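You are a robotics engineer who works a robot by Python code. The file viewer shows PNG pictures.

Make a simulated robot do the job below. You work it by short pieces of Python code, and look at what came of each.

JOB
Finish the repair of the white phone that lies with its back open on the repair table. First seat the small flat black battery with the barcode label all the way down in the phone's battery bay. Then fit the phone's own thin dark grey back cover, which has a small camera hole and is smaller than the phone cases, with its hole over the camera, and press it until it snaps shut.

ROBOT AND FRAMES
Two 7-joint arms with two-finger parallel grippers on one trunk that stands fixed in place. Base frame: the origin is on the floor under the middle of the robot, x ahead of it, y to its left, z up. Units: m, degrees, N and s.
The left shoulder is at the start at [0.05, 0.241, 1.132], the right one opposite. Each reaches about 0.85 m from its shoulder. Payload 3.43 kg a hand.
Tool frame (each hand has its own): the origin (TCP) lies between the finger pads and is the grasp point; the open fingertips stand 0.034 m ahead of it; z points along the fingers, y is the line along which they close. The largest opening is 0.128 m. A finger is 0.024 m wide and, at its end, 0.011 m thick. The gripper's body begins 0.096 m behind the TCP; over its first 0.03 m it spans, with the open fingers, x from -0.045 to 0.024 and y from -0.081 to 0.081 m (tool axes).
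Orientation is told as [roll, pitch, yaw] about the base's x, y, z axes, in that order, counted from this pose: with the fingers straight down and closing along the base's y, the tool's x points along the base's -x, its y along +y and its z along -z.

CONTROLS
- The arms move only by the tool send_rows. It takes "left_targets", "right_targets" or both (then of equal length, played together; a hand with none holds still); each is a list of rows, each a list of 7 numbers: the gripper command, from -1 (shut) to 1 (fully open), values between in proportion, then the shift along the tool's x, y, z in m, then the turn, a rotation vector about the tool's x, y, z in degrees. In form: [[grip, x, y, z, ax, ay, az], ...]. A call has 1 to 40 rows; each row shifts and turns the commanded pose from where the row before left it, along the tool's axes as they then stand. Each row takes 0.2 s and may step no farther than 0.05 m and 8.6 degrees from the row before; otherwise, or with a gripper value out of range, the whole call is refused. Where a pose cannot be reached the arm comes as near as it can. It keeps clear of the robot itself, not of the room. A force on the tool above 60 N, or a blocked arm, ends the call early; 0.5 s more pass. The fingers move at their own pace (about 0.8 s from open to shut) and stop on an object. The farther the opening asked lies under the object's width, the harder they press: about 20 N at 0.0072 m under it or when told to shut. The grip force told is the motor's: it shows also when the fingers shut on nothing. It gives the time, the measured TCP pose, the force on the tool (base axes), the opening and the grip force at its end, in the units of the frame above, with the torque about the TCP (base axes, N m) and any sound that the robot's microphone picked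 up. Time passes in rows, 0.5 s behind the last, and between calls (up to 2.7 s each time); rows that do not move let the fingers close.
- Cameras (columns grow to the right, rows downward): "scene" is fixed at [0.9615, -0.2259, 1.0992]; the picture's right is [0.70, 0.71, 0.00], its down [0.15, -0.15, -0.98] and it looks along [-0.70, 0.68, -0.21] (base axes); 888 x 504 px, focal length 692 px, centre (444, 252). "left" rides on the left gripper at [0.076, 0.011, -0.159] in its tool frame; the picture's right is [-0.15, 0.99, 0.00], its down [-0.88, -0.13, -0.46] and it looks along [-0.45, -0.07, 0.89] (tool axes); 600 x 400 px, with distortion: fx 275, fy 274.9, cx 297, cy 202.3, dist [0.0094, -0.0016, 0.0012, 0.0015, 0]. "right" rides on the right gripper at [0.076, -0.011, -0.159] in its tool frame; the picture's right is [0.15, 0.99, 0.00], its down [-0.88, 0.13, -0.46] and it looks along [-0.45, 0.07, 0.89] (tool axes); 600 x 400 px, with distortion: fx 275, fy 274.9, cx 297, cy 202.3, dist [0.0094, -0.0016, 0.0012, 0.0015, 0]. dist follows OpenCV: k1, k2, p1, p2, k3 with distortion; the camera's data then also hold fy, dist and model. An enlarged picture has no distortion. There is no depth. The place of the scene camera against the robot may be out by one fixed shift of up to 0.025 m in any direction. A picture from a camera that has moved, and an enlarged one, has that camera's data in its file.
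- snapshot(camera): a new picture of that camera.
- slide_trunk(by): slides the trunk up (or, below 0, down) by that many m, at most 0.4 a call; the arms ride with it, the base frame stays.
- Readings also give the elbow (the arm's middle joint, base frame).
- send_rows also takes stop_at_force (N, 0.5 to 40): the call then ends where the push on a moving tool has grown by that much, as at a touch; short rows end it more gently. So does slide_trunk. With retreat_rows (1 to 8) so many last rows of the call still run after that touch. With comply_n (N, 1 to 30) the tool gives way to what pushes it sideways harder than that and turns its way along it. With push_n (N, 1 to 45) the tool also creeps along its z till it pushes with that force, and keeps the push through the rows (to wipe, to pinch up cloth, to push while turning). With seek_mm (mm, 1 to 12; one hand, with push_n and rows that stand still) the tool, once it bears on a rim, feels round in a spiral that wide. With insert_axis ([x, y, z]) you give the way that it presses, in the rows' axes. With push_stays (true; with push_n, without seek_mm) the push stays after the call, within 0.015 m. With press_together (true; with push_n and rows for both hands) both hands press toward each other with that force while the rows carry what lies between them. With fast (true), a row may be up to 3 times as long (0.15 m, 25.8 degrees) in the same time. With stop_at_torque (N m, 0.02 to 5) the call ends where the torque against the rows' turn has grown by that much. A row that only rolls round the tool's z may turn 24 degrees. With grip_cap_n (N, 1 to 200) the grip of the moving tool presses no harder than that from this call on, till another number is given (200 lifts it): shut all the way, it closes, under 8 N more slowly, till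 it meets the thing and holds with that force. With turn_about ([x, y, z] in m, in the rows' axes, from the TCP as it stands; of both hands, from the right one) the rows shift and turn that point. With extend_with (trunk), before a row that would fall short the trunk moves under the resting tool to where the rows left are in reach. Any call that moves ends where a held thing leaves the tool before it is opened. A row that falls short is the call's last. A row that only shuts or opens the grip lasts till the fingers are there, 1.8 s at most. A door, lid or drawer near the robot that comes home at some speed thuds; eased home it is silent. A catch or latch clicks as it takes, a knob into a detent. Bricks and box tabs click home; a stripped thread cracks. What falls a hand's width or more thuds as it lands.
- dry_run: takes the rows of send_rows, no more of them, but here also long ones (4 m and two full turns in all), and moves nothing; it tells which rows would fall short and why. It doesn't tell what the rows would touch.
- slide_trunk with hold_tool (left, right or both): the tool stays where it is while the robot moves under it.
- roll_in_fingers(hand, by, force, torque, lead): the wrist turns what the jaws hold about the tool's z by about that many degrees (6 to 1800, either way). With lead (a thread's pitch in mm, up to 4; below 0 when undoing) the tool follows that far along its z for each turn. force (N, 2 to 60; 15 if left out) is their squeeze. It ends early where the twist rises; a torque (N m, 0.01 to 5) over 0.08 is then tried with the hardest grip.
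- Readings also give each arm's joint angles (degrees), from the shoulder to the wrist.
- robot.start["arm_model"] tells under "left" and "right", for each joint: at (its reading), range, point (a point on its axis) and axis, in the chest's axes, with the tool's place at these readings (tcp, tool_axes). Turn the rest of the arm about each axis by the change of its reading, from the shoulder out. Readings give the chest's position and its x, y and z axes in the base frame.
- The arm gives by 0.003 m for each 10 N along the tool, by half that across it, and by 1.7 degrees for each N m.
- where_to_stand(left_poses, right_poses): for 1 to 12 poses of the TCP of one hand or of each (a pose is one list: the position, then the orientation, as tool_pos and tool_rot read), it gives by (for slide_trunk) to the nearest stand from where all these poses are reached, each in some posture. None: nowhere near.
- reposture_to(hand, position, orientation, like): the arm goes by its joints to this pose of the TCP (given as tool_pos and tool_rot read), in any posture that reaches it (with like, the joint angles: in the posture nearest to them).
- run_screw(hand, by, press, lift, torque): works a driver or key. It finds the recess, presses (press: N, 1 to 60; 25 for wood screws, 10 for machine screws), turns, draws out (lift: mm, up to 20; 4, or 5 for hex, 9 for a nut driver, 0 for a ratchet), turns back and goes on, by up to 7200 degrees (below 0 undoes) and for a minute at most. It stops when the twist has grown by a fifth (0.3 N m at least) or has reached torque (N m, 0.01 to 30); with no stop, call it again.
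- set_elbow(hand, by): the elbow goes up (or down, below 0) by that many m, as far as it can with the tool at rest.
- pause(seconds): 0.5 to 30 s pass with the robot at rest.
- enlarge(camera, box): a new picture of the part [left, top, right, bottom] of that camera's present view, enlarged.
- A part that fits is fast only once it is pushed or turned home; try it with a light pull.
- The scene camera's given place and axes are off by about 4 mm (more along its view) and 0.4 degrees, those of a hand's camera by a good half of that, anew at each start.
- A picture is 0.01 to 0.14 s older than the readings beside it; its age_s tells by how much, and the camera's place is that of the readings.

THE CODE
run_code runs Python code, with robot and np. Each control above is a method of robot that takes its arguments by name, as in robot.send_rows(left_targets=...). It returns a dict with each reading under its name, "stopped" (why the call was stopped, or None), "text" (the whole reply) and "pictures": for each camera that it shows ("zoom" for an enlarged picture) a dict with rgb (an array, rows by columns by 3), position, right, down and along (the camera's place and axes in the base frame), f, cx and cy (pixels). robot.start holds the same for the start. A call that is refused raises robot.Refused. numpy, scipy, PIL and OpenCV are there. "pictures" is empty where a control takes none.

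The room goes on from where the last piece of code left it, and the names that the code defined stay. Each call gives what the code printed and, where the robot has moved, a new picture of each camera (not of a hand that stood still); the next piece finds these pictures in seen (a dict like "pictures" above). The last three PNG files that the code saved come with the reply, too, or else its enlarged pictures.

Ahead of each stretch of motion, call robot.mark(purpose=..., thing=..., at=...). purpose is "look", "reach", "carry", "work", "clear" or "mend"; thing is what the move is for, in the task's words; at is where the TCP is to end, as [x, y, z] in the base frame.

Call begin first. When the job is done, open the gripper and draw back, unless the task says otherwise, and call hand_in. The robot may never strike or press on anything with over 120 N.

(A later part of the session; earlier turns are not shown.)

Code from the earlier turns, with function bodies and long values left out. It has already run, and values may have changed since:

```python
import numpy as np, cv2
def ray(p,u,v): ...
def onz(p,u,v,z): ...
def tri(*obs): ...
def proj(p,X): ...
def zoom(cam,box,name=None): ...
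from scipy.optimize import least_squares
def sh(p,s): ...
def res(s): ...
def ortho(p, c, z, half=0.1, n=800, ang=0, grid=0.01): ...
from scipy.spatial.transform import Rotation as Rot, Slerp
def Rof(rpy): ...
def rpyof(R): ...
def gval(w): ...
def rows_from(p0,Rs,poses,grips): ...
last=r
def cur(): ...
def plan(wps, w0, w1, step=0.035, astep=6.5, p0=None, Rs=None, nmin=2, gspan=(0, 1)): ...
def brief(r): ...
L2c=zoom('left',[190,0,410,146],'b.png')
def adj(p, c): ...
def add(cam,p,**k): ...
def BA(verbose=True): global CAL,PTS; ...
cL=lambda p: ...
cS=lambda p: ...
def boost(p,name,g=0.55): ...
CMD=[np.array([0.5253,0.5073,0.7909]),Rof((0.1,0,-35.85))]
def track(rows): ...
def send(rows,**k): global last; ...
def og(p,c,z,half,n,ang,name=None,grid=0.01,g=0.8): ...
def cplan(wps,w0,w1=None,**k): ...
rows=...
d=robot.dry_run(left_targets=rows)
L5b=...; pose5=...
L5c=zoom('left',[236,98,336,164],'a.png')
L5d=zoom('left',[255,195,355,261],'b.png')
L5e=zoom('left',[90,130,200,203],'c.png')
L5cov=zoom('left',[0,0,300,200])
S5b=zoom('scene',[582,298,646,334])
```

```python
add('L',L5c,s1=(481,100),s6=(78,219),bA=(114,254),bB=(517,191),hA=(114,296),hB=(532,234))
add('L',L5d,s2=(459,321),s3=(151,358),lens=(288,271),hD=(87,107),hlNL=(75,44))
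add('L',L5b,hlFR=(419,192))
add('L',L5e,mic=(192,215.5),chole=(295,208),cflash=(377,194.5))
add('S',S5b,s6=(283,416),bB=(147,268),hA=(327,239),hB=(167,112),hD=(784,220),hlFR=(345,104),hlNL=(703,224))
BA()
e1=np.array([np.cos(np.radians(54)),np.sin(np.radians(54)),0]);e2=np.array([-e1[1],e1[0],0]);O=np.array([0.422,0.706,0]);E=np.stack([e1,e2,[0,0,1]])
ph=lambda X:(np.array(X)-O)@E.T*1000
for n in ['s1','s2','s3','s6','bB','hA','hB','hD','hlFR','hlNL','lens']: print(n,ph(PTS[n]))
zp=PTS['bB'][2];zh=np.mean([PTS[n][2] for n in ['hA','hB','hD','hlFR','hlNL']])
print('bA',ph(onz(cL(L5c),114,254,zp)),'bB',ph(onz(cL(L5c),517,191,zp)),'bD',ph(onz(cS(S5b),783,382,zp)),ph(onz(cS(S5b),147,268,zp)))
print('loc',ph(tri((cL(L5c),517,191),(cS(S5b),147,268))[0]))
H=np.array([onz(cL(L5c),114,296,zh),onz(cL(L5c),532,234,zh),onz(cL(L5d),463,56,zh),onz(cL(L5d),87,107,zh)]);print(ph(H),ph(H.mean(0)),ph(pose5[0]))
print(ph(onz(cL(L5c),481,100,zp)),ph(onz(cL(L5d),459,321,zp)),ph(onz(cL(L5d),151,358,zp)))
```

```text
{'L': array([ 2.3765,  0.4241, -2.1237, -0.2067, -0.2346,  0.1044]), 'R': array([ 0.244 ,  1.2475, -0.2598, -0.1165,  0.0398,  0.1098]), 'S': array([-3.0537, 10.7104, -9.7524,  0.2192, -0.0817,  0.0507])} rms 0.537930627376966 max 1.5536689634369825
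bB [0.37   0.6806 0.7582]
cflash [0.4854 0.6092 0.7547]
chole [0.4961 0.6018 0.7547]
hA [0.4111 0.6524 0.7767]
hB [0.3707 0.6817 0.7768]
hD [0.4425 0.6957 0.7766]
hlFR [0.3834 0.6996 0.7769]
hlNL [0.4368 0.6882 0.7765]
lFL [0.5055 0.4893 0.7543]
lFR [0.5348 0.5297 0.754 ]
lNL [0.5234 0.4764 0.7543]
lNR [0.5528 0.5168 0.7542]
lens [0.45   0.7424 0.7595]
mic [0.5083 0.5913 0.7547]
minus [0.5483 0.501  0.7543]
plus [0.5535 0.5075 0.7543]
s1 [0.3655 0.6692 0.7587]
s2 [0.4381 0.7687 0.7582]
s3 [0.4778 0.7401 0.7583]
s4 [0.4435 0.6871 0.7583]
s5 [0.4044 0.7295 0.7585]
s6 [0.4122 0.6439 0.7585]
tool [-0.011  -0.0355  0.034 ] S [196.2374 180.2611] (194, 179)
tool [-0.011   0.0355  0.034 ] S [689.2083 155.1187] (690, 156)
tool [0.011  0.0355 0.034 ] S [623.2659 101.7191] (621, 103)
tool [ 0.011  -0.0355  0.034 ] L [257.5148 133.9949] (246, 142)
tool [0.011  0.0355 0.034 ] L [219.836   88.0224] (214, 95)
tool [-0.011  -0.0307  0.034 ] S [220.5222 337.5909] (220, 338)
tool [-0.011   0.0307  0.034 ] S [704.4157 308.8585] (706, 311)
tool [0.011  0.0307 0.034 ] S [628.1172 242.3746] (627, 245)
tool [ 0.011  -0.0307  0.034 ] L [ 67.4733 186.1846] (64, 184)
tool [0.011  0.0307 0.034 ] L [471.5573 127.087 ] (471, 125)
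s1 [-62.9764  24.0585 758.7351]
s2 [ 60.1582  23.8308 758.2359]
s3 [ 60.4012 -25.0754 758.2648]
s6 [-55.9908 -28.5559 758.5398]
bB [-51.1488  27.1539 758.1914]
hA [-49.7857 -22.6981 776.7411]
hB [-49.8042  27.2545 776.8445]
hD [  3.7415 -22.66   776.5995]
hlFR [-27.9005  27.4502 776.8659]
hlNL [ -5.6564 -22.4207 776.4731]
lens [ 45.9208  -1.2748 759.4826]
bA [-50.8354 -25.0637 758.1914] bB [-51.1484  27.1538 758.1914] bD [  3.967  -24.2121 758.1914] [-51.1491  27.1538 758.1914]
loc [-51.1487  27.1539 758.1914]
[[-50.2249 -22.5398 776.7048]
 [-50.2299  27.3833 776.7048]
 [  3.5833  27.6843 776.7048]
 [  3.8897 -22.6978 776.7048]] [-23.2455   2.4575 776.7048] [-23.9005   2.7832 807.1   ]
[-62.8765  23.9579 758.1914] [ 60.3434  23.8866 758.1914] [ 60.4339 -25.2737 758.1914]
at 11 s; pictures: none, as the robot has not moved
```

```python
def rel(d,w,n=3,dyaw=0,dpitch=0,**k):
    # d in mm along phone axes
    q=CMD[0]+np.array(d)@E/1000
    Q=Rot.from_euler('z',dyaw,degrees=True).as_matrix()@CMD[1]@Rot.from_euler('y',dpitch,degrees=True).as_matrix()
    return send(cplan([(q,rpyof(Q))],w,nmin=n),**k)
robot.mark(purpose='carry',thing='small flat black battery',at=[0.4065,0.6874,0.7925])
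r=rel((-0.5,-1.1,-13),0.044,n=4,dyaw=0.1)
pose6=cur();print(ph(pose6[0]))
L6=zoom('left',[232,124,368,222],'a.png')
S6=zoom('scene',[582,302,646,338]);boost(S6,'b.png',0.7)
```

```text
t: 12.3
left_tool_pos: [0.407, 0.6862, 0.7947]
left_tool_rot: [0.0, 0.1, 54.6]
left_wrist_force: [0.1, -0.8, -0.4]
left_ft_torque: [-0.04, 0.01, 0.0]
left_opening: 0.0498
left_finger_force: 15.5
left_joint angles: [-51.5, 115.4, 15.1, 48.6, 128.9, -73.8, 22.3]
left_elbow: [0.1685, 0.5185, 1.104]
left joints allow a turn about the tool's z of: [200.0, -160.0]
chest position: [-0.0003, -0.0011, 1.0326]
cmd [0.4081 0.6879 0.796 ] [ 0.   0.  54.4]
[-24.8353   0.4971 794.7   ]
at 12 s; pictures: scene, left, a.png, b.png
```

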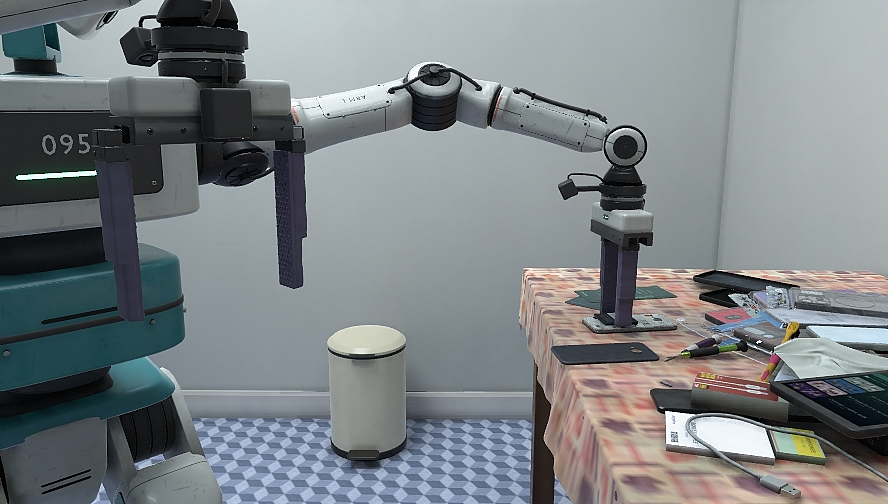

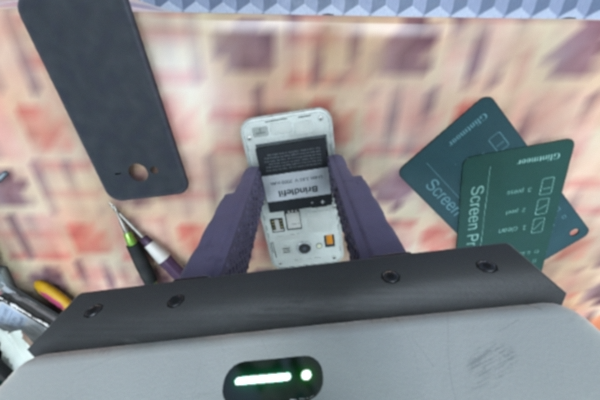

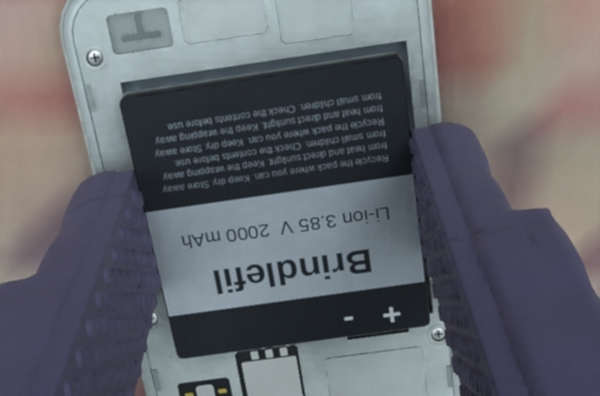

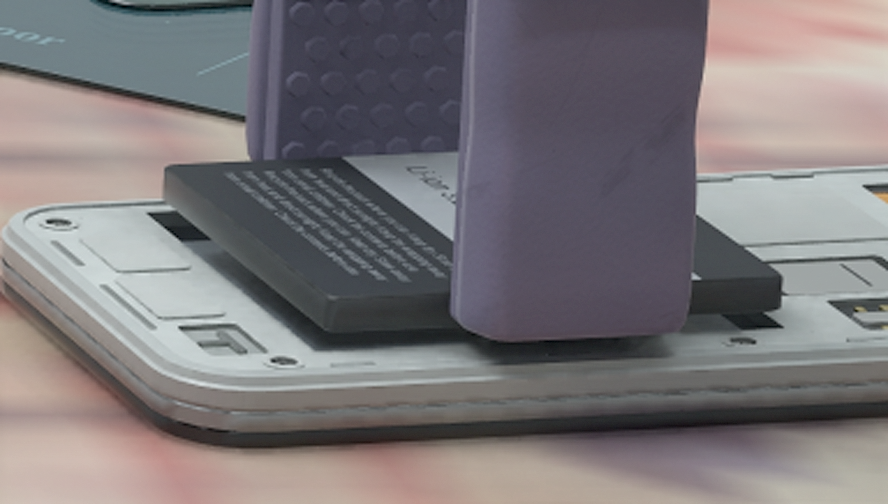

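```python
l=cL(L6);s=cS(S6)
for n,a,b in [('bB',(406,41),(147,212)),('hB',(403,54),(163,165)),('hA',(120,95),(326,296)),('hD',(178,359),(782,276)),('s6',(95,58),(283,360)),('hlFR',(413,173),(341,157))]:
    X,e=tri((l,*a),(s,*b));print(n,ph(X),e)
zp=tri((l,406,41),(s,147,212))[0][2];zh=zp+0.0061
print('bA',ph(onz(l,121,83,zp)),'bD',ph(onz(s,783,327,zp)),'bC',ph(onz(l,433,311,zp)))
H=np.array([onz(l,*q,zh) for q in [(120,95),(403,54),(431,324),(178,359)]]);print(ph(H),ph(H.mean(0)))
```

```text
bB [-51.6991  26.2882 758.5088] [0.2, 0.2]
hB [-50.7586  25.0979 764.4455] [0.5, 0.5]
hA [-50.3617 -24.5577 764.2907] [0.6, 0.6]
hD [  3.1022 -24.3216 763.9777] [0.4, 0.4]
s6 [-56.316  -28.5905 758.5586] [0.3, 0.3]
hlFR [-29.1835  24.9083 764.4745] [0.4, 0.4]
bA [-51.5475 -24.8732 758.5088] bD [  3.4671 -25.3095 758.5088] bC [  1.9251  26.7079 758.5088]
[[-51.0138 -24.3062 764.6088]
 [-51.2754  25.2176 764.6088]
 [  1.4869  25.6725 764.6088]
 [  2.353  -24.0823 764.6088]] [-24.6124   0.6254 764.6088]
at 12 s; pictures: none, as the robot has not moved
```

```python
robot.mark(purpose='carry',thing='small flat black battery',at=[0.4068,0.6862,0.7917])
r=rel((-0.1,0.3,-4.5),0.044,n=6,stop_at_force=3)
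pose7=cur();print(ph(pose7[0]))
L7=zoom('left',[232,124,368,222],'a.png')
S7=zoom('scene',[582,302,646,338]);boost(S7,'b.png',0.7)
```

```text
t: 14.2
left_tool_pos: [0.4101, 0.6889, 0.7926]
left_tool_rot: [0.1, 0.0, 54.6]
left_wrist_force: [-0.6, 0.1, -0.1]
left_ft_torque: [0.03, -0.05, 0.0]
left_opening: 0.0498
left_finger_force: 16.4
left_joint angles: [-52.3, 115.5, 15.5, 48.1, 129.2, -73.7, 22.0]
left_elbow: [0.1728, 0.5193, 1.1025]
left joints allow a turn about the tool's z of: [200.0, -160.0]
chest position: [-0.0004, -0.0013, 1.0326]
stopped in row 6 (left hand): the force on the tool changed by as much as was asked; the commanded pose now lies on the row's line, as far along as the tool got
cmd [0.4101 0.6889 0.7926] [ 0.1  0.  54.6]
[-20.8288  -0.4238 792.6   ]
at 14 s; pictures: scene, a.png, b.png
```

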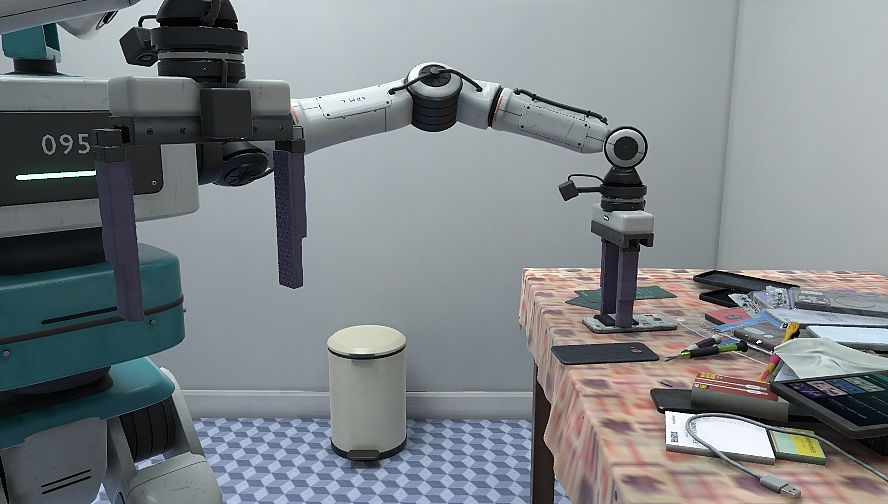

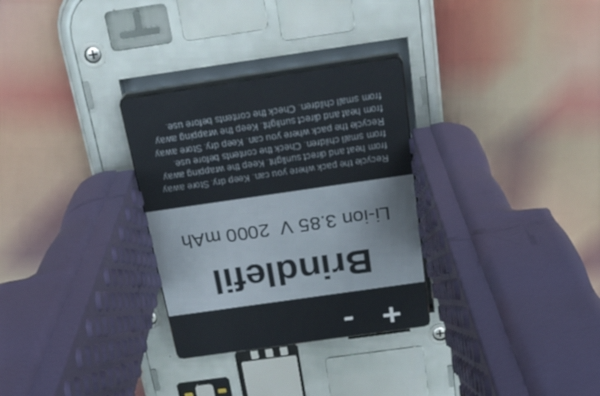

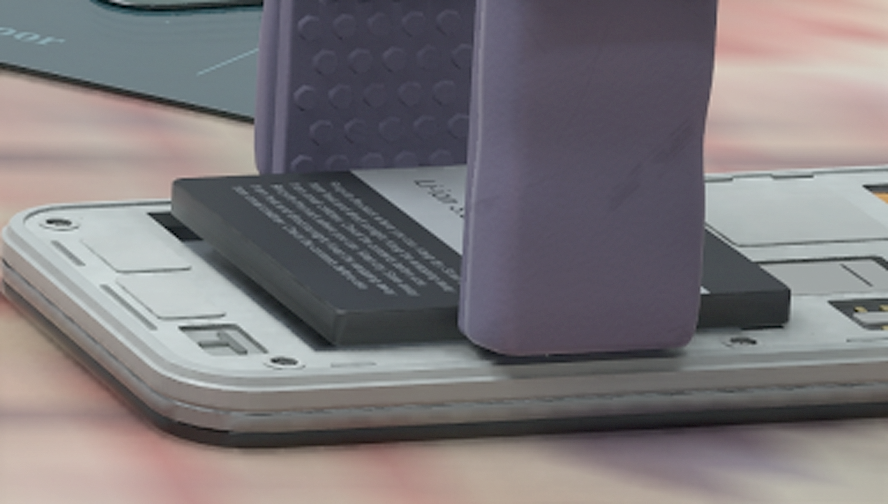

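```python
def fixcam(p,pairs):
    # shift the hand camera so that known points fit
    q=cL(p)
    f=least_squares(lambda x:np.concatenate([(proj(sh(q,x/1000),X)[0]-uv) for X,uv in pairs]+[x*0.3]),np.zeros(3))
    print('camera shift',f.x@E.T,'res',np.abs(f.fun[:-3]).max());return sh(q,f.x/1000)
PTS['bA']=onz(cL(L5c),114,254,0.7584);PTS['bB']=onz(cL(L5c),517,191,0.7584)
for Lp,Sp,kn,so in [(L6,S6,dict(s6=(95,58),bA=(121,83),bB=(406,41),s5=(438,333)),[(326,296),(163,165),(782,276),(341,157)]),(L7,S7,dict(s6=(93,54),bA=(119,80),bB=(407,38),s5=(440,331)),[(334,311),(171,179),(791,291),(349,171)])]:
    print(ph(Lp['position']))
    l=fixcam(Lp,[(PTS[k],np.array(v)) for k,v in kn.items()]);s=cS(Sp)
    for a,b in zip([(120,95),(403,54),(178,359),(413,173)],so):
        X,e=tri((l,*a),(s,*b));print(ph(X),e)
print(ph(PTS['bA']),ph(PTS['bB']),ph(onz(s,783,327,0.7584)))
```

```text
[-100.19     10.6423  952.1   ]
camera shift [-0.1093  0.5472  3.2044] res 0.4006396126787308
[-49.9921 -24.5179 764.3466] [0.2, 0.2]
[-50.2023  25.9275 764.2104] [0.3, 0.3]
[  3.8362 -24.1389 764.2104] [0.3, 0.3]
[-28.4354  25.7647 764.2951] [0.0, 0.0]
[-98.9626   9.8036 952.2   ]
camera shift [-0.6731  1.2641  1.5095] res 1.4346028071809656
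[-48.9715 -24.6949 762.6395] [0.2, 0.2]
[-49.2014  25.7818 762.5233] [0.2, 0.2]
[  4.9943 -24.2689 762.4782] [0.4, 0.4]
[-27.404   25.6547 762.5953] [0.1, 0.1]
[-50.8841 -25.0228 758.4   ] [-51.1968  27.1429 758.4   ] [  3.6128 -24.992  758.4   ]
at 14 s; pictures: none, as the robot has not moved
```

```python
robot.mark(purpose='carry',thing='small flat black battery',at=[0.4075,0.6875,0.7915])
r=rel((-1.3,0.4,-0.2),0.044,n=2)
print(ph(cur()[0]))
L8=zoom('left',[232,124,368,222],'a.png')
S8=zoom('scene',[582,302,646,338]);boost(S8,'b.png',0.7);print(ph(L8['position']))
```

```text
t: 14.7
left_tool_pos: [0.4059, 0.6873, 0.7936]
left_tool_rot: [0.1, 0.0, 54.6]
left_wrist_force: [0.3, 0.0, 0.2]
left_ft_torque: [0.0, -0.03, -0.03]
left_opening: 0.0498
left_finger_force: 15.2
left_joint angles: [-51.0, 115.0, 14.9, 49.4, 128.4, -73.3, 22.6]
left_elbow: [0.1676, 0.5192, 1.1013]
left joints allow a turn about the tool's z of: [200.0, -160.0]
chest position: [-0.0004, -0.0012, 1.0326]
cmd [0.409  0.6881 0.7924] [ 0.1  0.  54.6]
[-24.592    2.0336 793.6   ]
[-100.5344   12.9878  951.6   ]
at 15 s; pictures: scene, a.png, b.png
```

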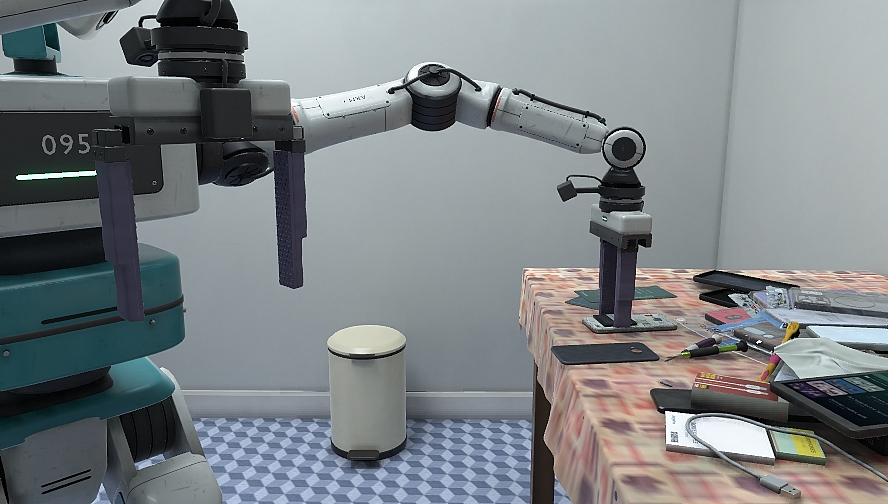

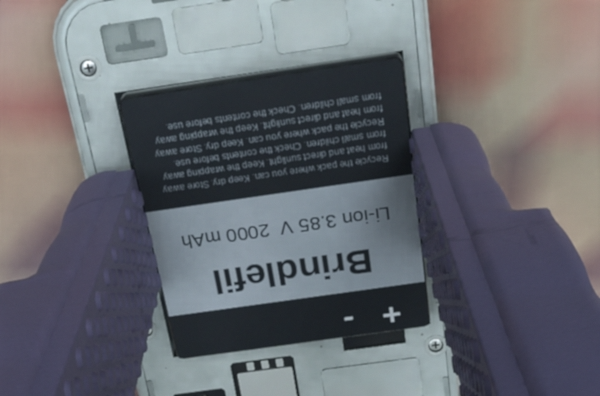

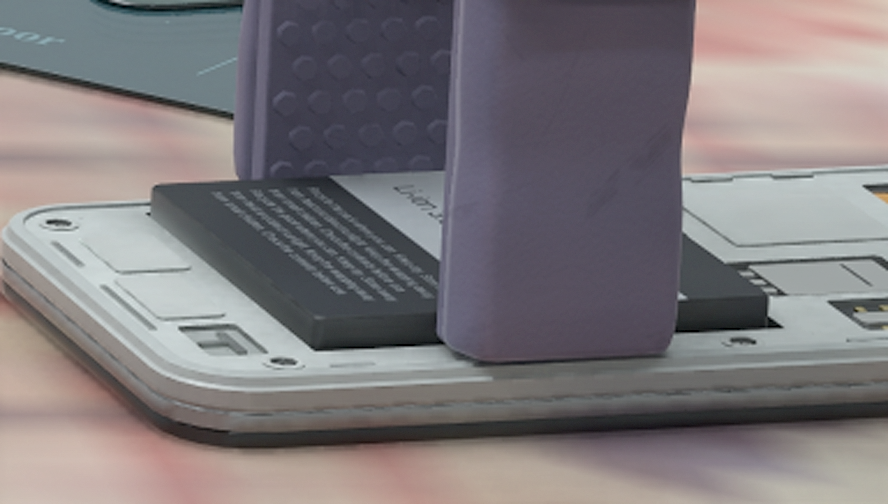

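```python
l=fixcam(L8,[(PTS[k],np.array(v)) for k,v in dict(s6=(88,67),bA=(114,93),bB=(402,50),s5=(435,344)).items()]);s=cS(S8)
for a,b in zip([(120,95),(403,54),(178,359),(413,173)],[(313,317),(151,185),(767,295),(328,176)]):
    X,e=tri((l,*a),(s,*b));print(ph(X),e)
robot.mark(purpose='carry',thing='small flat black battery',at=[0.4075,0.6875,0.7917])
g=gval(0.044)
r=send([[g,-0.0002,0,0.0007,0,0,0],[gval(0.057),0,0,0,0,0,0]])
L9=zoom('left',[232,124,368,222],'a.png')
S9=zoom('scene',[582,302,646,338]);boost(S9,'b.png',0.7)
```

```text
camera shift [-1.3182 -1.0169  0.4514] res 0.7309505247283994
[-50.9038 -23.4392 761.6275] [0.2, 0.2]
[-51.1416  26.9037 761.5488] [0.2, 0.2]
[  2.7783 -23.0108 761.723 ] [0.4, 0.4]
[-29.4542  26.7584 761.7573] [0.1, 0.1]
t: 15.5
left_tool_pos: [0.4067, 0.6864, 0.7933]
left_tool_rot: [0.1, 0.0, 54.6]
left_wrist_force: [-0.3, -0.3, -1.1]
left_ft_torque: [0.0, -0.02, 0.01]
left_opening: 0.0568
left_finger_force: 0.1
left_joint angles: [-51.1, 115.0, 15.0, 49.5, 128.4, -73.3, 22.7]
left_elbow: [0.1693, 0.5208, 1.1026]
left joints allow a turn about the tool's z of: [200.0, -160.0]
chest position: [-0.0004, -0.0012, 1.0326]
cmd [0.4091 0.6882 0.7917] [ 0.1  0.  54.6]
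at 16 s; pictures: scene, left, a.png, b.png
```

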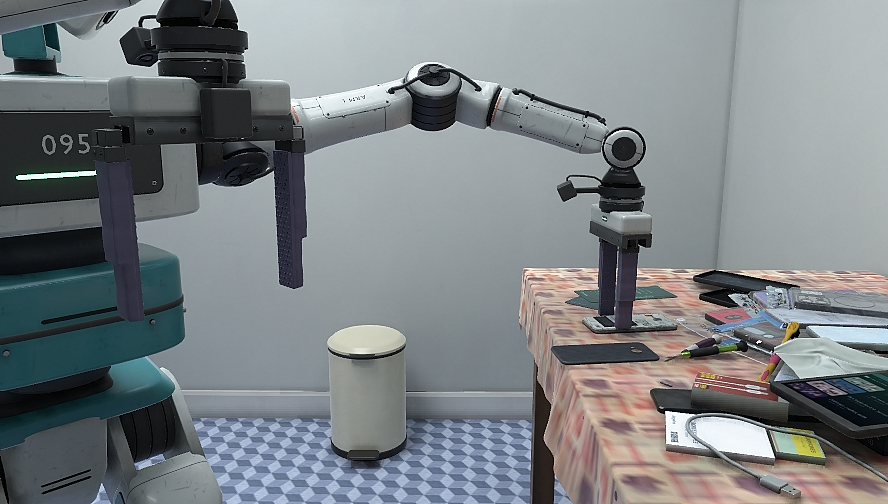

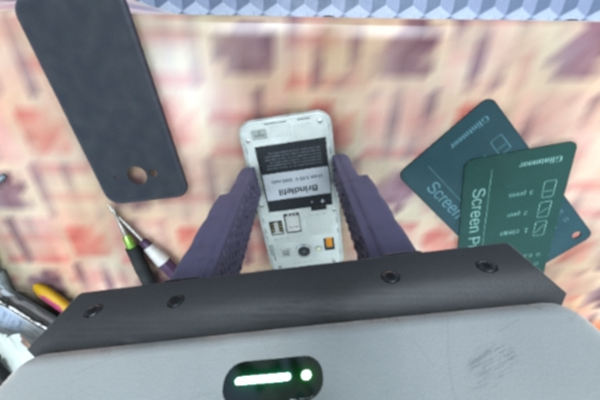

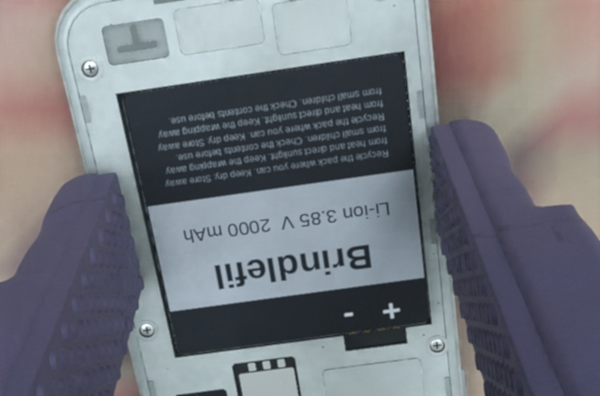

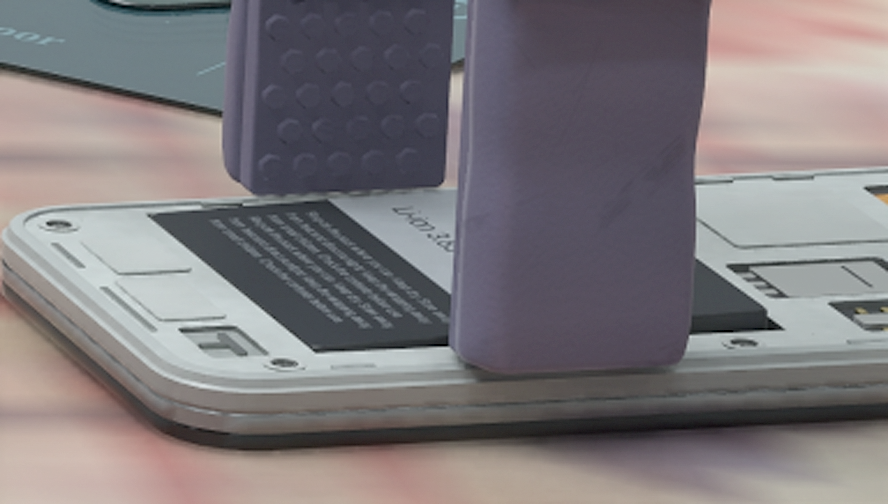

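```python
def W(x,y,z): return O+np.array([x,y,0])@E/1000+np.array([0,0,z])
c=ph(CMD[0]);print(c)
poses=[(W(c[0],c[1],0.7985),CMD[1]),(W(c[0]+3,c[1]+0.5,0.801),CMD[1]),(W(c[0]+7,c[1]+1.2,0.801),CMD[1]),(W(c[0]+9,c[1]+1.5,0.7995),CMD[1])]
rows=rows_from(CMD[0],CMD[1],poses,[gval(0.057),gval(0.04),gval(0.014),gval(0.014)])
d=robot.dry_run(left_targets=rows+[[gval(0.014),0,0,0.01,0,0,0]]);print(d['text'])
if d['text'].startswith('every row'):
    robot.mark(purpose='work',thing='small flat black battery',at=[float(x) for x in W(-13.5,1.5,0.792)])
    r=send(rows)
    g=gval(0.014)
    r=send([[g,0,0,0.002,0,0,0]]*2+[[g,0,0,0,0,0,0]]*7,push_n=15)
L10=zoom('left',[232,114,368,212],'a.png')
S10=zoom('scene',[582,302,646,338]);boost(S10,'b.png',0.7)
```

```text
[-21.9289  -0.0205 791.7   ]
every row is in reach
t: 16.7
left_tool_pos: [0.4107, 0.6959, 0.7998]
left_tool_rot: [0.0, 0.0, 54.6]
left_wrist_force: [0.2, -0.2, -0.1]
left_ft_torque: [0.02, -0.02, 0.0]
left_opening: 0.0136
left_finger_force: 0.1
left_joint angles: [-55.1, 116.5, 17.3, 43.8, 130.9, -75.4, 19.5]
left_elbow: [0.1785, 0.5145, 1.0982]
left joints allow a turn about the tool's z of: [190.0, -160.0]
chest position: [-0.0004, -0.0012, 1.0326]
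cmd [0.4132 0.6964 0.7995] [ 0.1  0.  54.6]
t: 18.7
left_tool_pos: [0.4103, 0.6974, 0.7928]
left_tool_rot: [0.1, -0.1, 54.6]
left_wrist_force: [-3.7, 0.8, 15.4]
left_mean force: [-3.56, 0.75, 15.72]
left_ft_torque: [-0.04, 0.06, 0.0]
left_opening: 0.0135
left_finger_force: 0.0
left_joint angles: [-57.2, 116.5, 18.1, 43.3, 131.5, -74.4, 19.3]
left_elbow: [0.1827, 0.5152, 1.0952]
left joints allow a turn about the tool's z of: [190.0, -160.0]
chest position: [-0.0007, -0.0001, 1.0329]
cmd [0.4103 0.6974 0.7928] [ 0.1 -0.1 54.6]
at 19 s; pictures: scene, left, a.png, b.png
```

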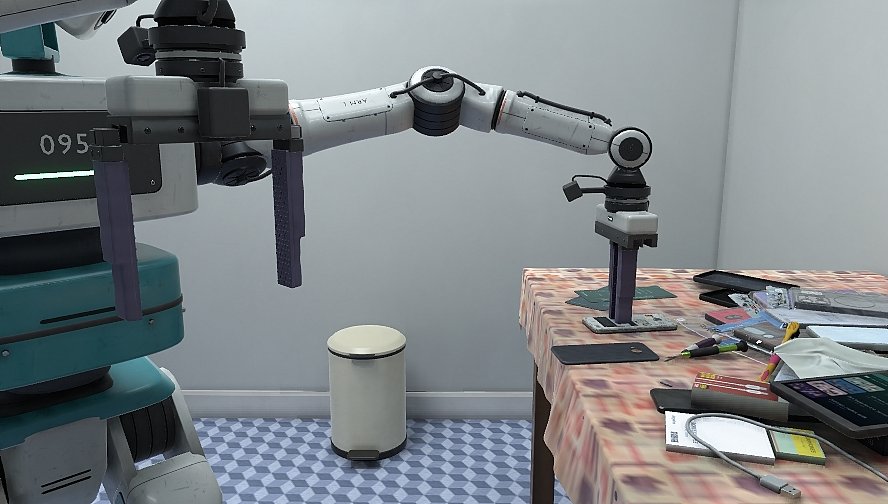

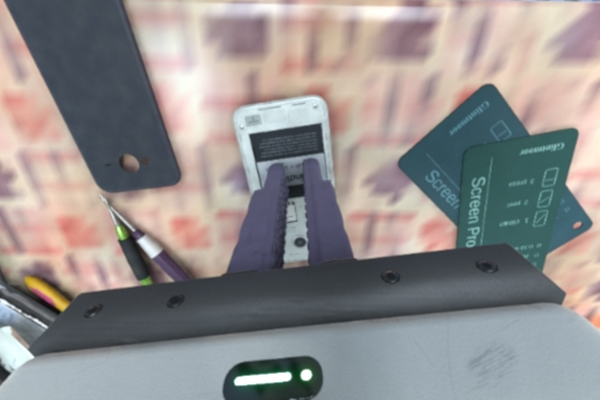

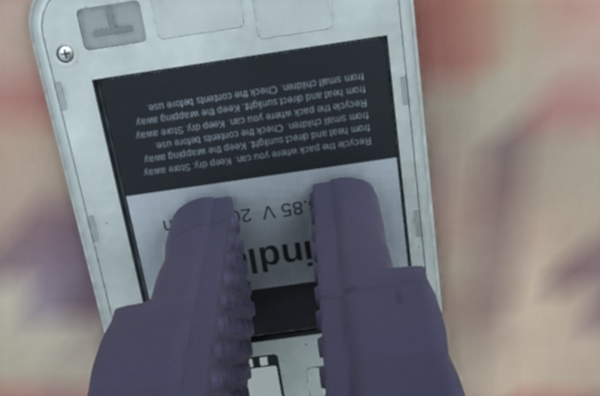

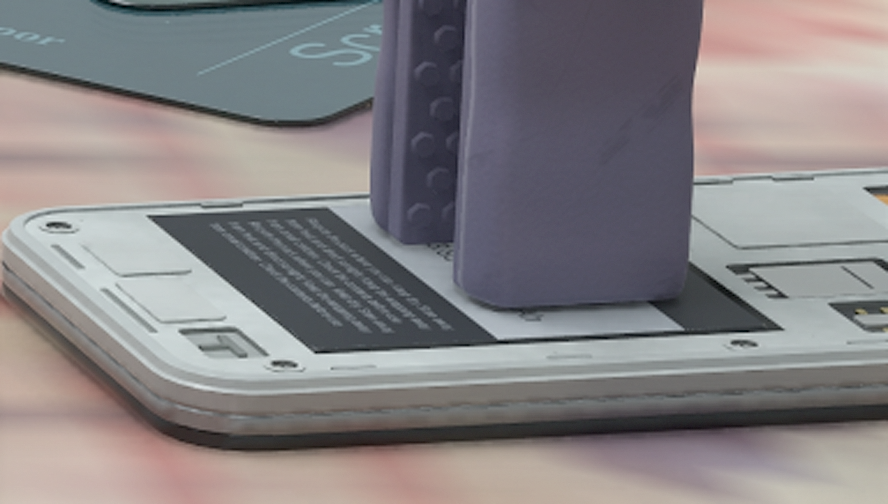

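```python
cc=PTS['chole']-0.046*e1;print(cc,ph(cc),ph(PTS['chole']),ph(PTS['cflash']),ph(PTS['mic']))
og(cL(L5cov),cc,0.753,0.08,1280,54,'a.png');og(cL(L2c),cc,0.753,0.08,1280,54,'b.png')
Sc=zoom('scene',[545,330,665,372]);boost(Sc,'c.png',0.6)
```

```text
[0.4691 0.5646 0.7547] [ -86.7474 -121.2457  754.7147] [ -40.7474 -121.2457  754.7147] [ -41.0476 -108.2357  754.7383] [ -42.0589 -137.2572  754.7228]
at 19 s; pictures: a.png, b.png, c.png
```

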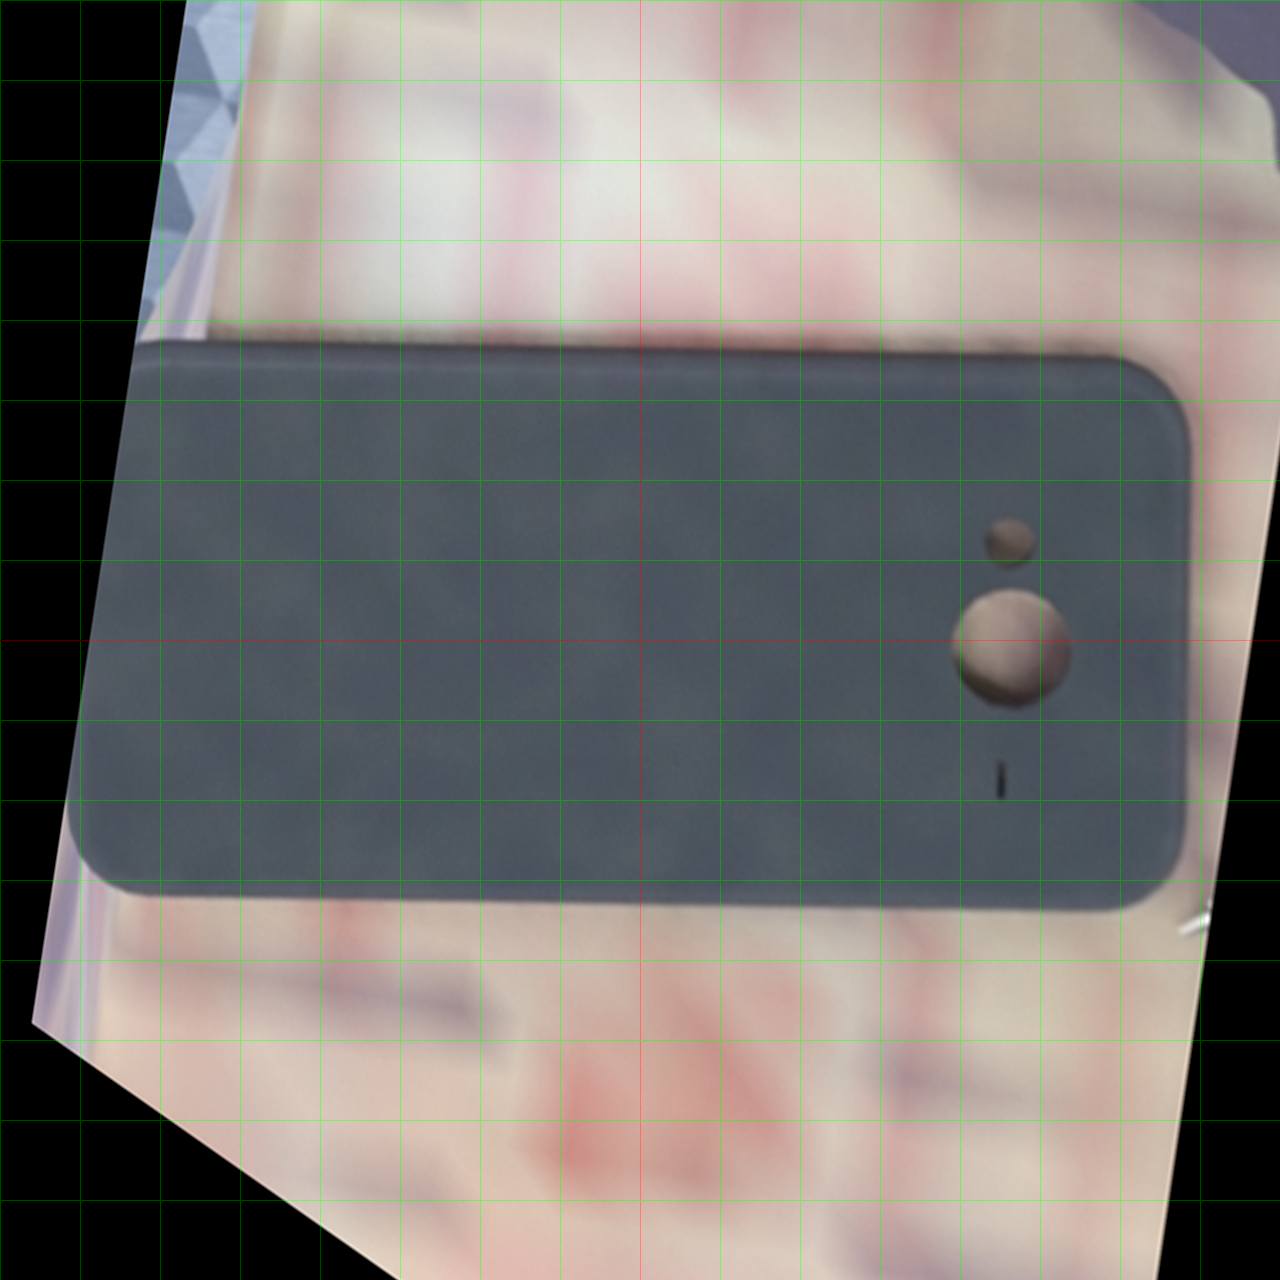

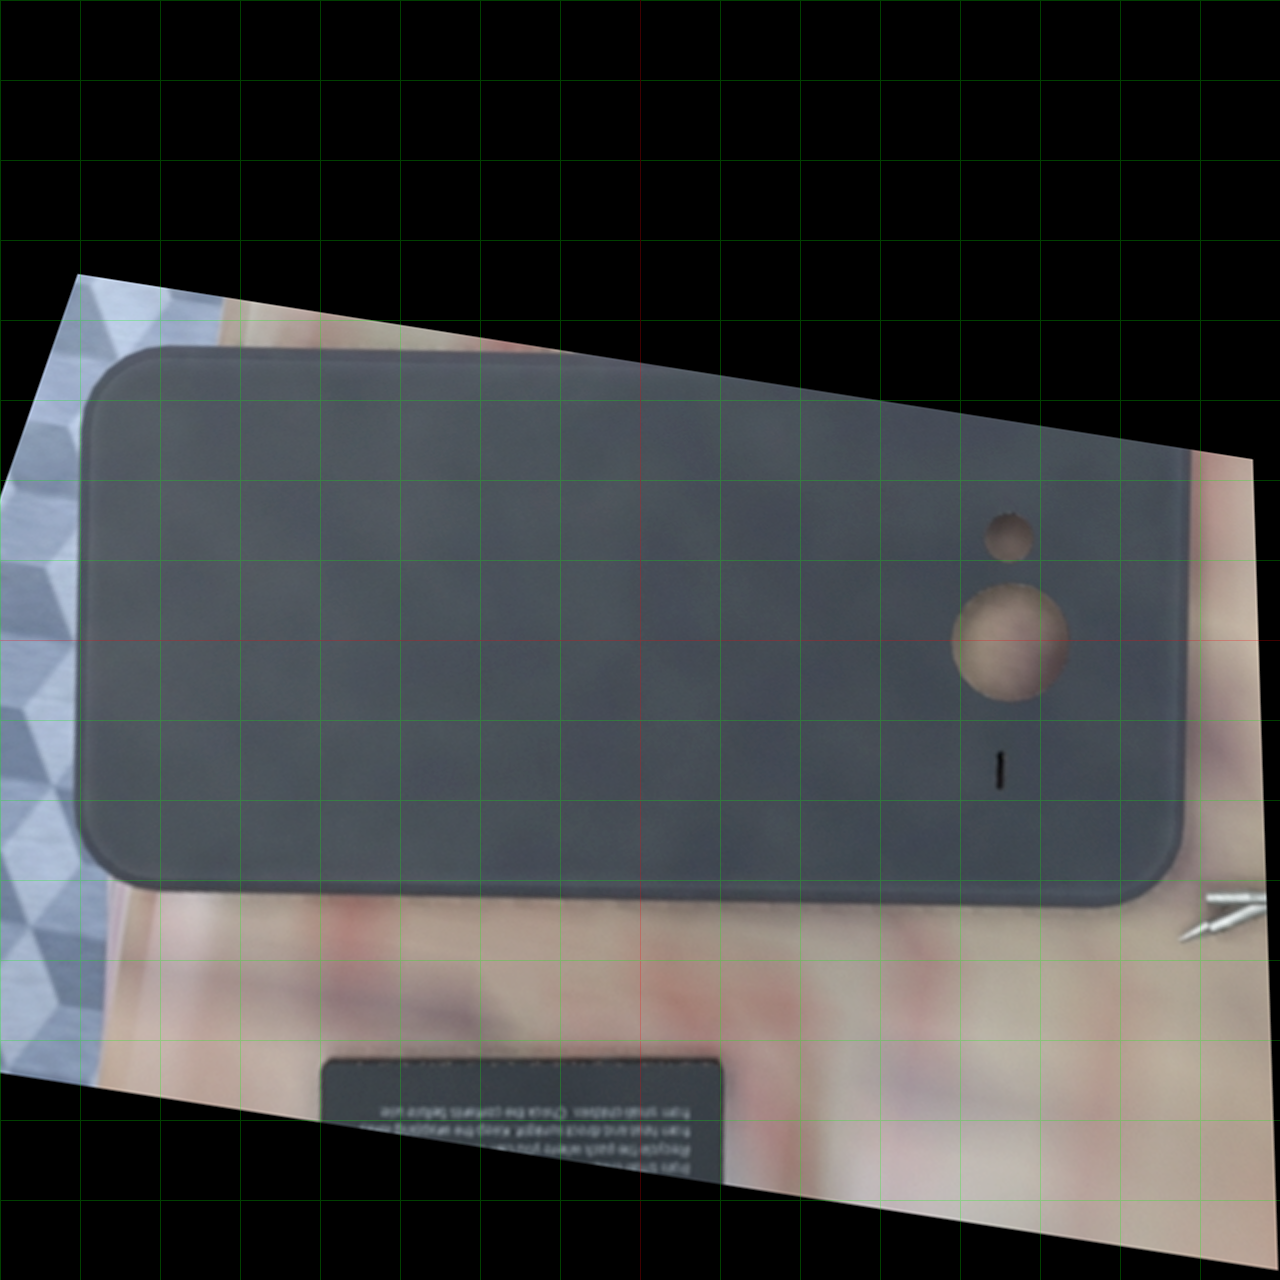

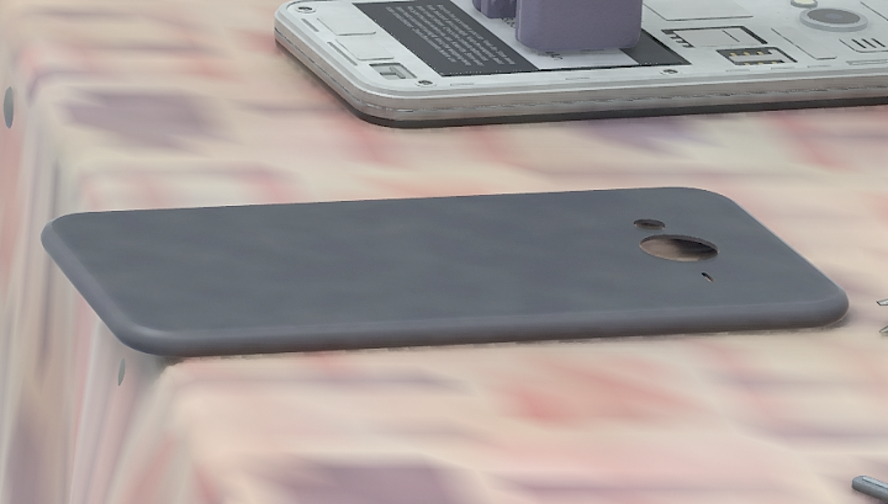

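```python
gc=W(-87.6-11,-119.5+0.2,0.797);print(gc)
c=ph(CMD[0])
rows=cplan([(W(c[0]-2,c[1]-2,0.81),(0,0,54.5)),(W(-60,-65,0.826),(0,0,53.7)),(W(-96,-116,0.812),(0,0,53)),(gc,(0,0,53))],0.014,0.082,step=0.024,gspan=(0.15,0.6))
d=robot.dry_run(left_targets=rows);print(len(rows),d['text'])
if d['text'].startswith('every row'):
    robot.mark(purpose='reach',thing='thin dark grey back cover',at=[float(gc[0]),float(gc[1]),0.785])
    r=send(rows);print(ph(cur()[0]))
    L11=zoom('left',[190,90,400,270],'a.png')
    S11=zoom('scene',[545,318,665,380]);boost(S11,'b.png',0.7)
    S11p=zoom('scene',[578,300,682,345]);boost(S11p,'c.png',0.7)
```

```text
[0.4606 0.5561 0.797 ]
9 every row is in reach
t: 20.9
left_tool_pos: [0.4595, 0.5548, 0.7891]
left_tool_rot: [0.1, -0.1, 52.8]
left_wrist_force: [-1.1, -0.2, 0.6]
left_ft_torque: [0.01, 0.0, 0.0]
left_opening: 0.0826
left_finger_force: 0.1
left_joint angles: [-46.2, 121.9, 15.8, 72.5, 123.6, -66.5, 45.4]
left_elbow: [0.1859, 0.4982, 1.1388]
left joints allow a turn about the tool's z of: [220.0, -140.0]
chest position: [-0.0001, 0.0001, 1.0319]
cmd [0.4606 0.5561 0.797 ] [ 0.  0. 53.]
[-100.2814 -119.2113  789.1   ]
at 21 s; pictures: scene, left, a.png, b.png, c.png
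```

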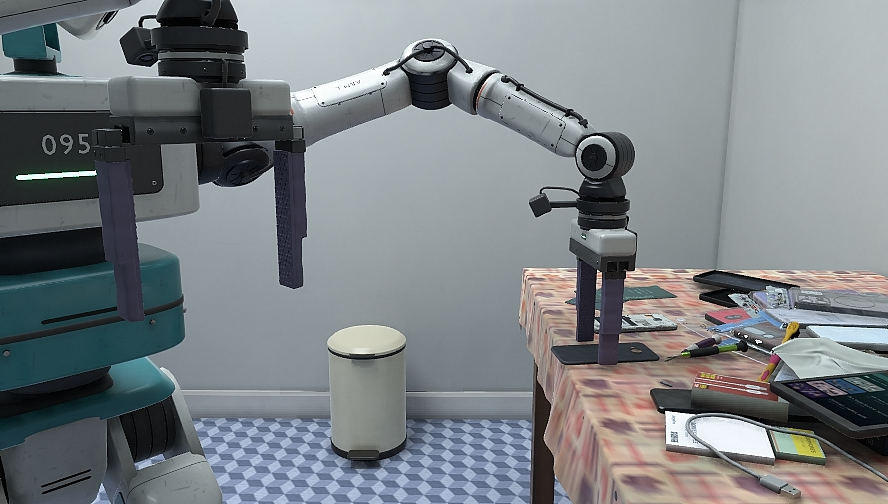

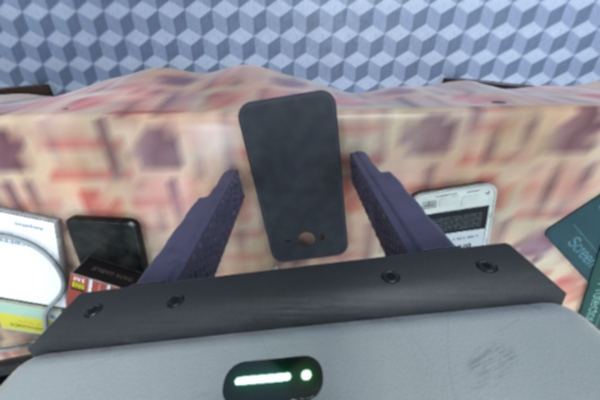

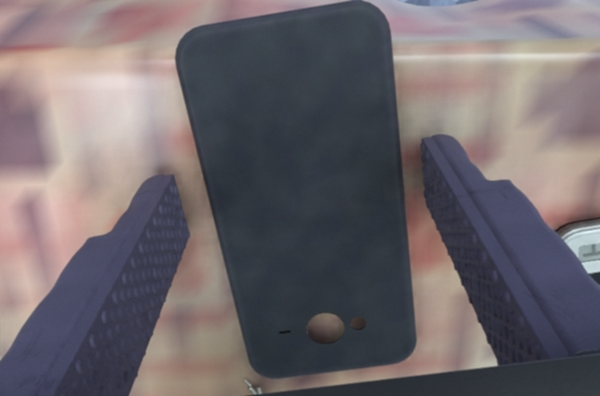

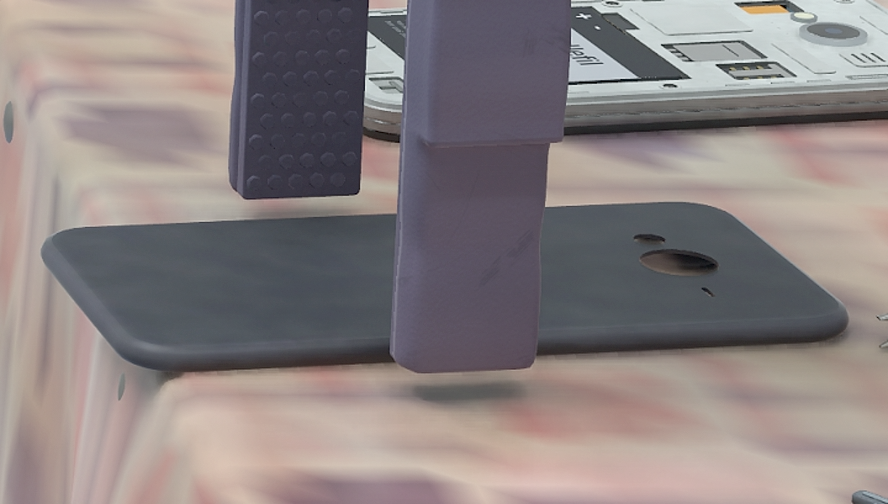

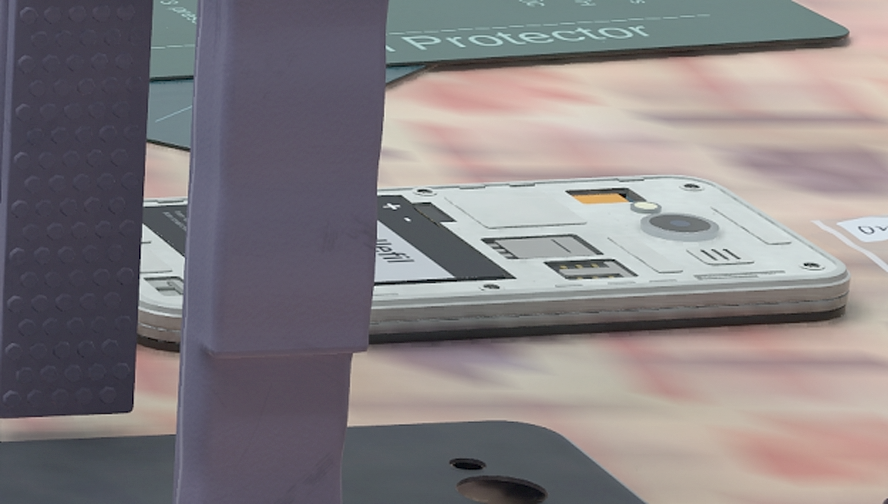

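```python
CMD[0]=np.array([0.4600,0.5553,0.7893])
p11=cur()
l=fixcam(L11,[(PTS[k],np.array(v)) for k,v in dict(chole=(325.5,328),cflash=(358.5,323.5),mic=(284.5,331.5)).items()]);s=cS(S11)
for a,b in [((422,139),(245,198)),((174,174),(391,357))]:
    X,e=tri((l,*a),(s,*b));print(ph(X),e)
og(cL(L11),p11[0],0.753,0.085,1020,last['left_tool_rot'][2],'a.png');
print(p11[1].T@(L11['position']-p11[0]))
for a in [(422,139),(174,174)]: print(p11[1].T@(onz(cL(L11),*a,0.7551)-p11[0]))
```

```text
camera shift [-0.3919 -1.4374 -0.4727] res 0.4169371033229936
[-111.3521  -77.8829  756.2038] [0.2, 0.2]
[-113.1485 -162.1459  755.3734] [0.1, 0.1]
[ 0.0762  0.0113 -0.1594]
[0.0109 0.0427 0.0341]
[ 0.0113 -0.0421  0.0339]
at 21 s; pictures: a.png
```

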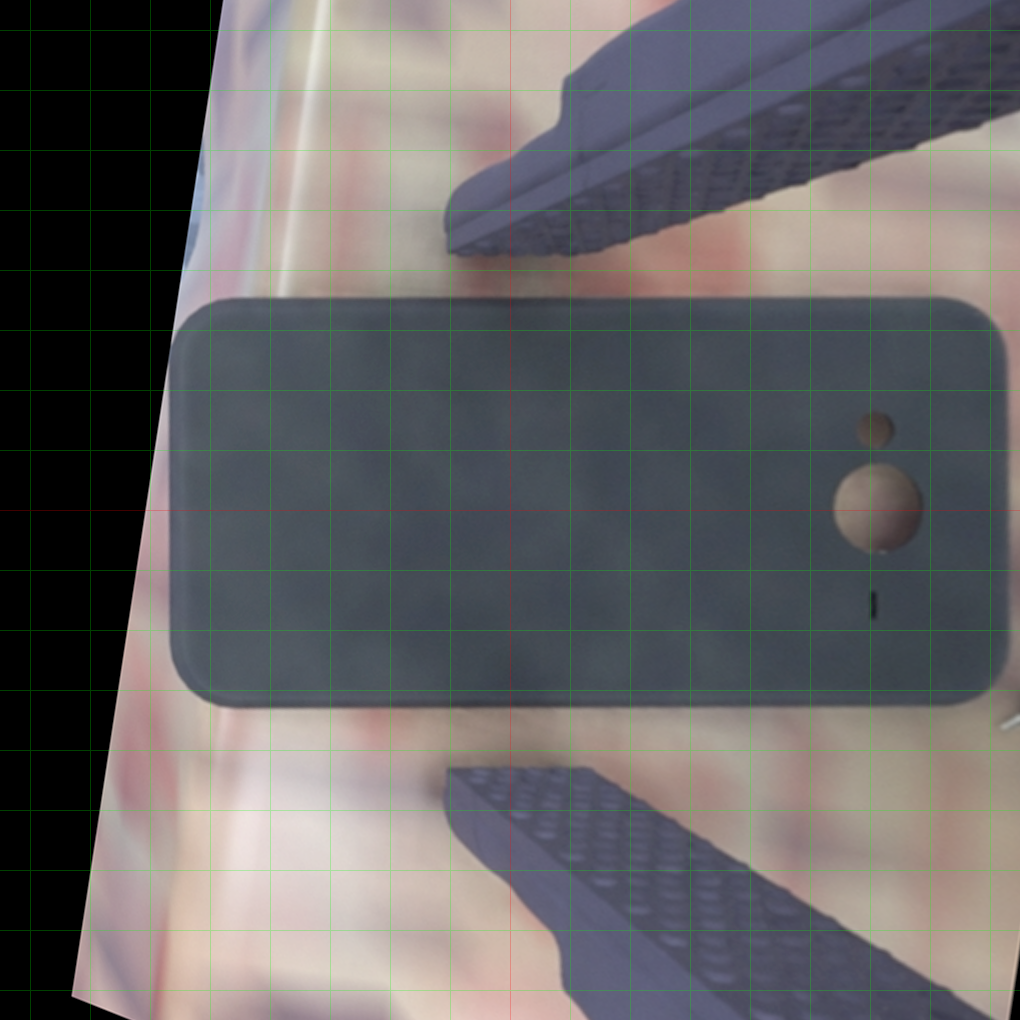

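```python
robot.mark(purpose='reach',thing='thin dark grey back cover',at=[0.4587,0.5558,0.7846])
g=gval(0.078)
r=send([[g,0,0.0008,0.003,0,0,0],[g,0,0.0004,0.0016,0,0,0]],stop_at_force=5)
if not r['stopped']:
    r=send([[gval(0.0625),0,0,0,0,0,0]])
L12=zoom('left',[190,86,400,270],'a.png')
S12=zoom('scene',[545,318,665,380]);boost(S12,'b.png',0.7)
```

```text
t: 21.6
left_tool_pos: [0.4588, 0.5552, 0.7842]
left_tool_rot: [0.0, -0.1, 52.7]
left_wrist_force: [-0.7, 0.2, -0.7]
left_ft_torque: [0.01, -0.03, -0.01]
left_opening: 0.0777
left_finger_force: 0.0
left_joint angles: [-46.6, 121.7, 15.8, 72.5, 123.5, -66.0, 45.3]
left_elbow: [0.1825, 0.4998, 1.1334]
left joints allow a turn about the tool's z of: [220.0, -140.0]
chest position: [-0.0001, 0.0001, 1.0319]
cmd [0.459  0.556  0.7847] [ 0.  0. 53.]
t: 23.2
left_tool_pos: [0.4587, 0.5553, 0.784]
left_tool_rot: [0.0, -0.1, 52.8]
left_wrist_force: [-0.1, 0.6, 0.1]
left_mean force: [0.2, -0.19, -0.1]
left_ft_torque: [0.0, 0.02, -0.01]
left_opening: 0.0678
left_finger_force: 11.9
left_joint angles: [-46.6, 121.6, 15.8, 72.5, 123.5, -66.0, 45.3]
left_elbow: [0.1825, 0.4998, 1.1334]
left joints allow a turn about the tool's z of: [220.0, -140.0]
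chest position: [-0.0001, 0.0001, 1.0319]
cmd [0.459  0.556  0.7847] [ 0.  0. 53.]
at 23 s; pictures: scene, left, a.png, b.png
```

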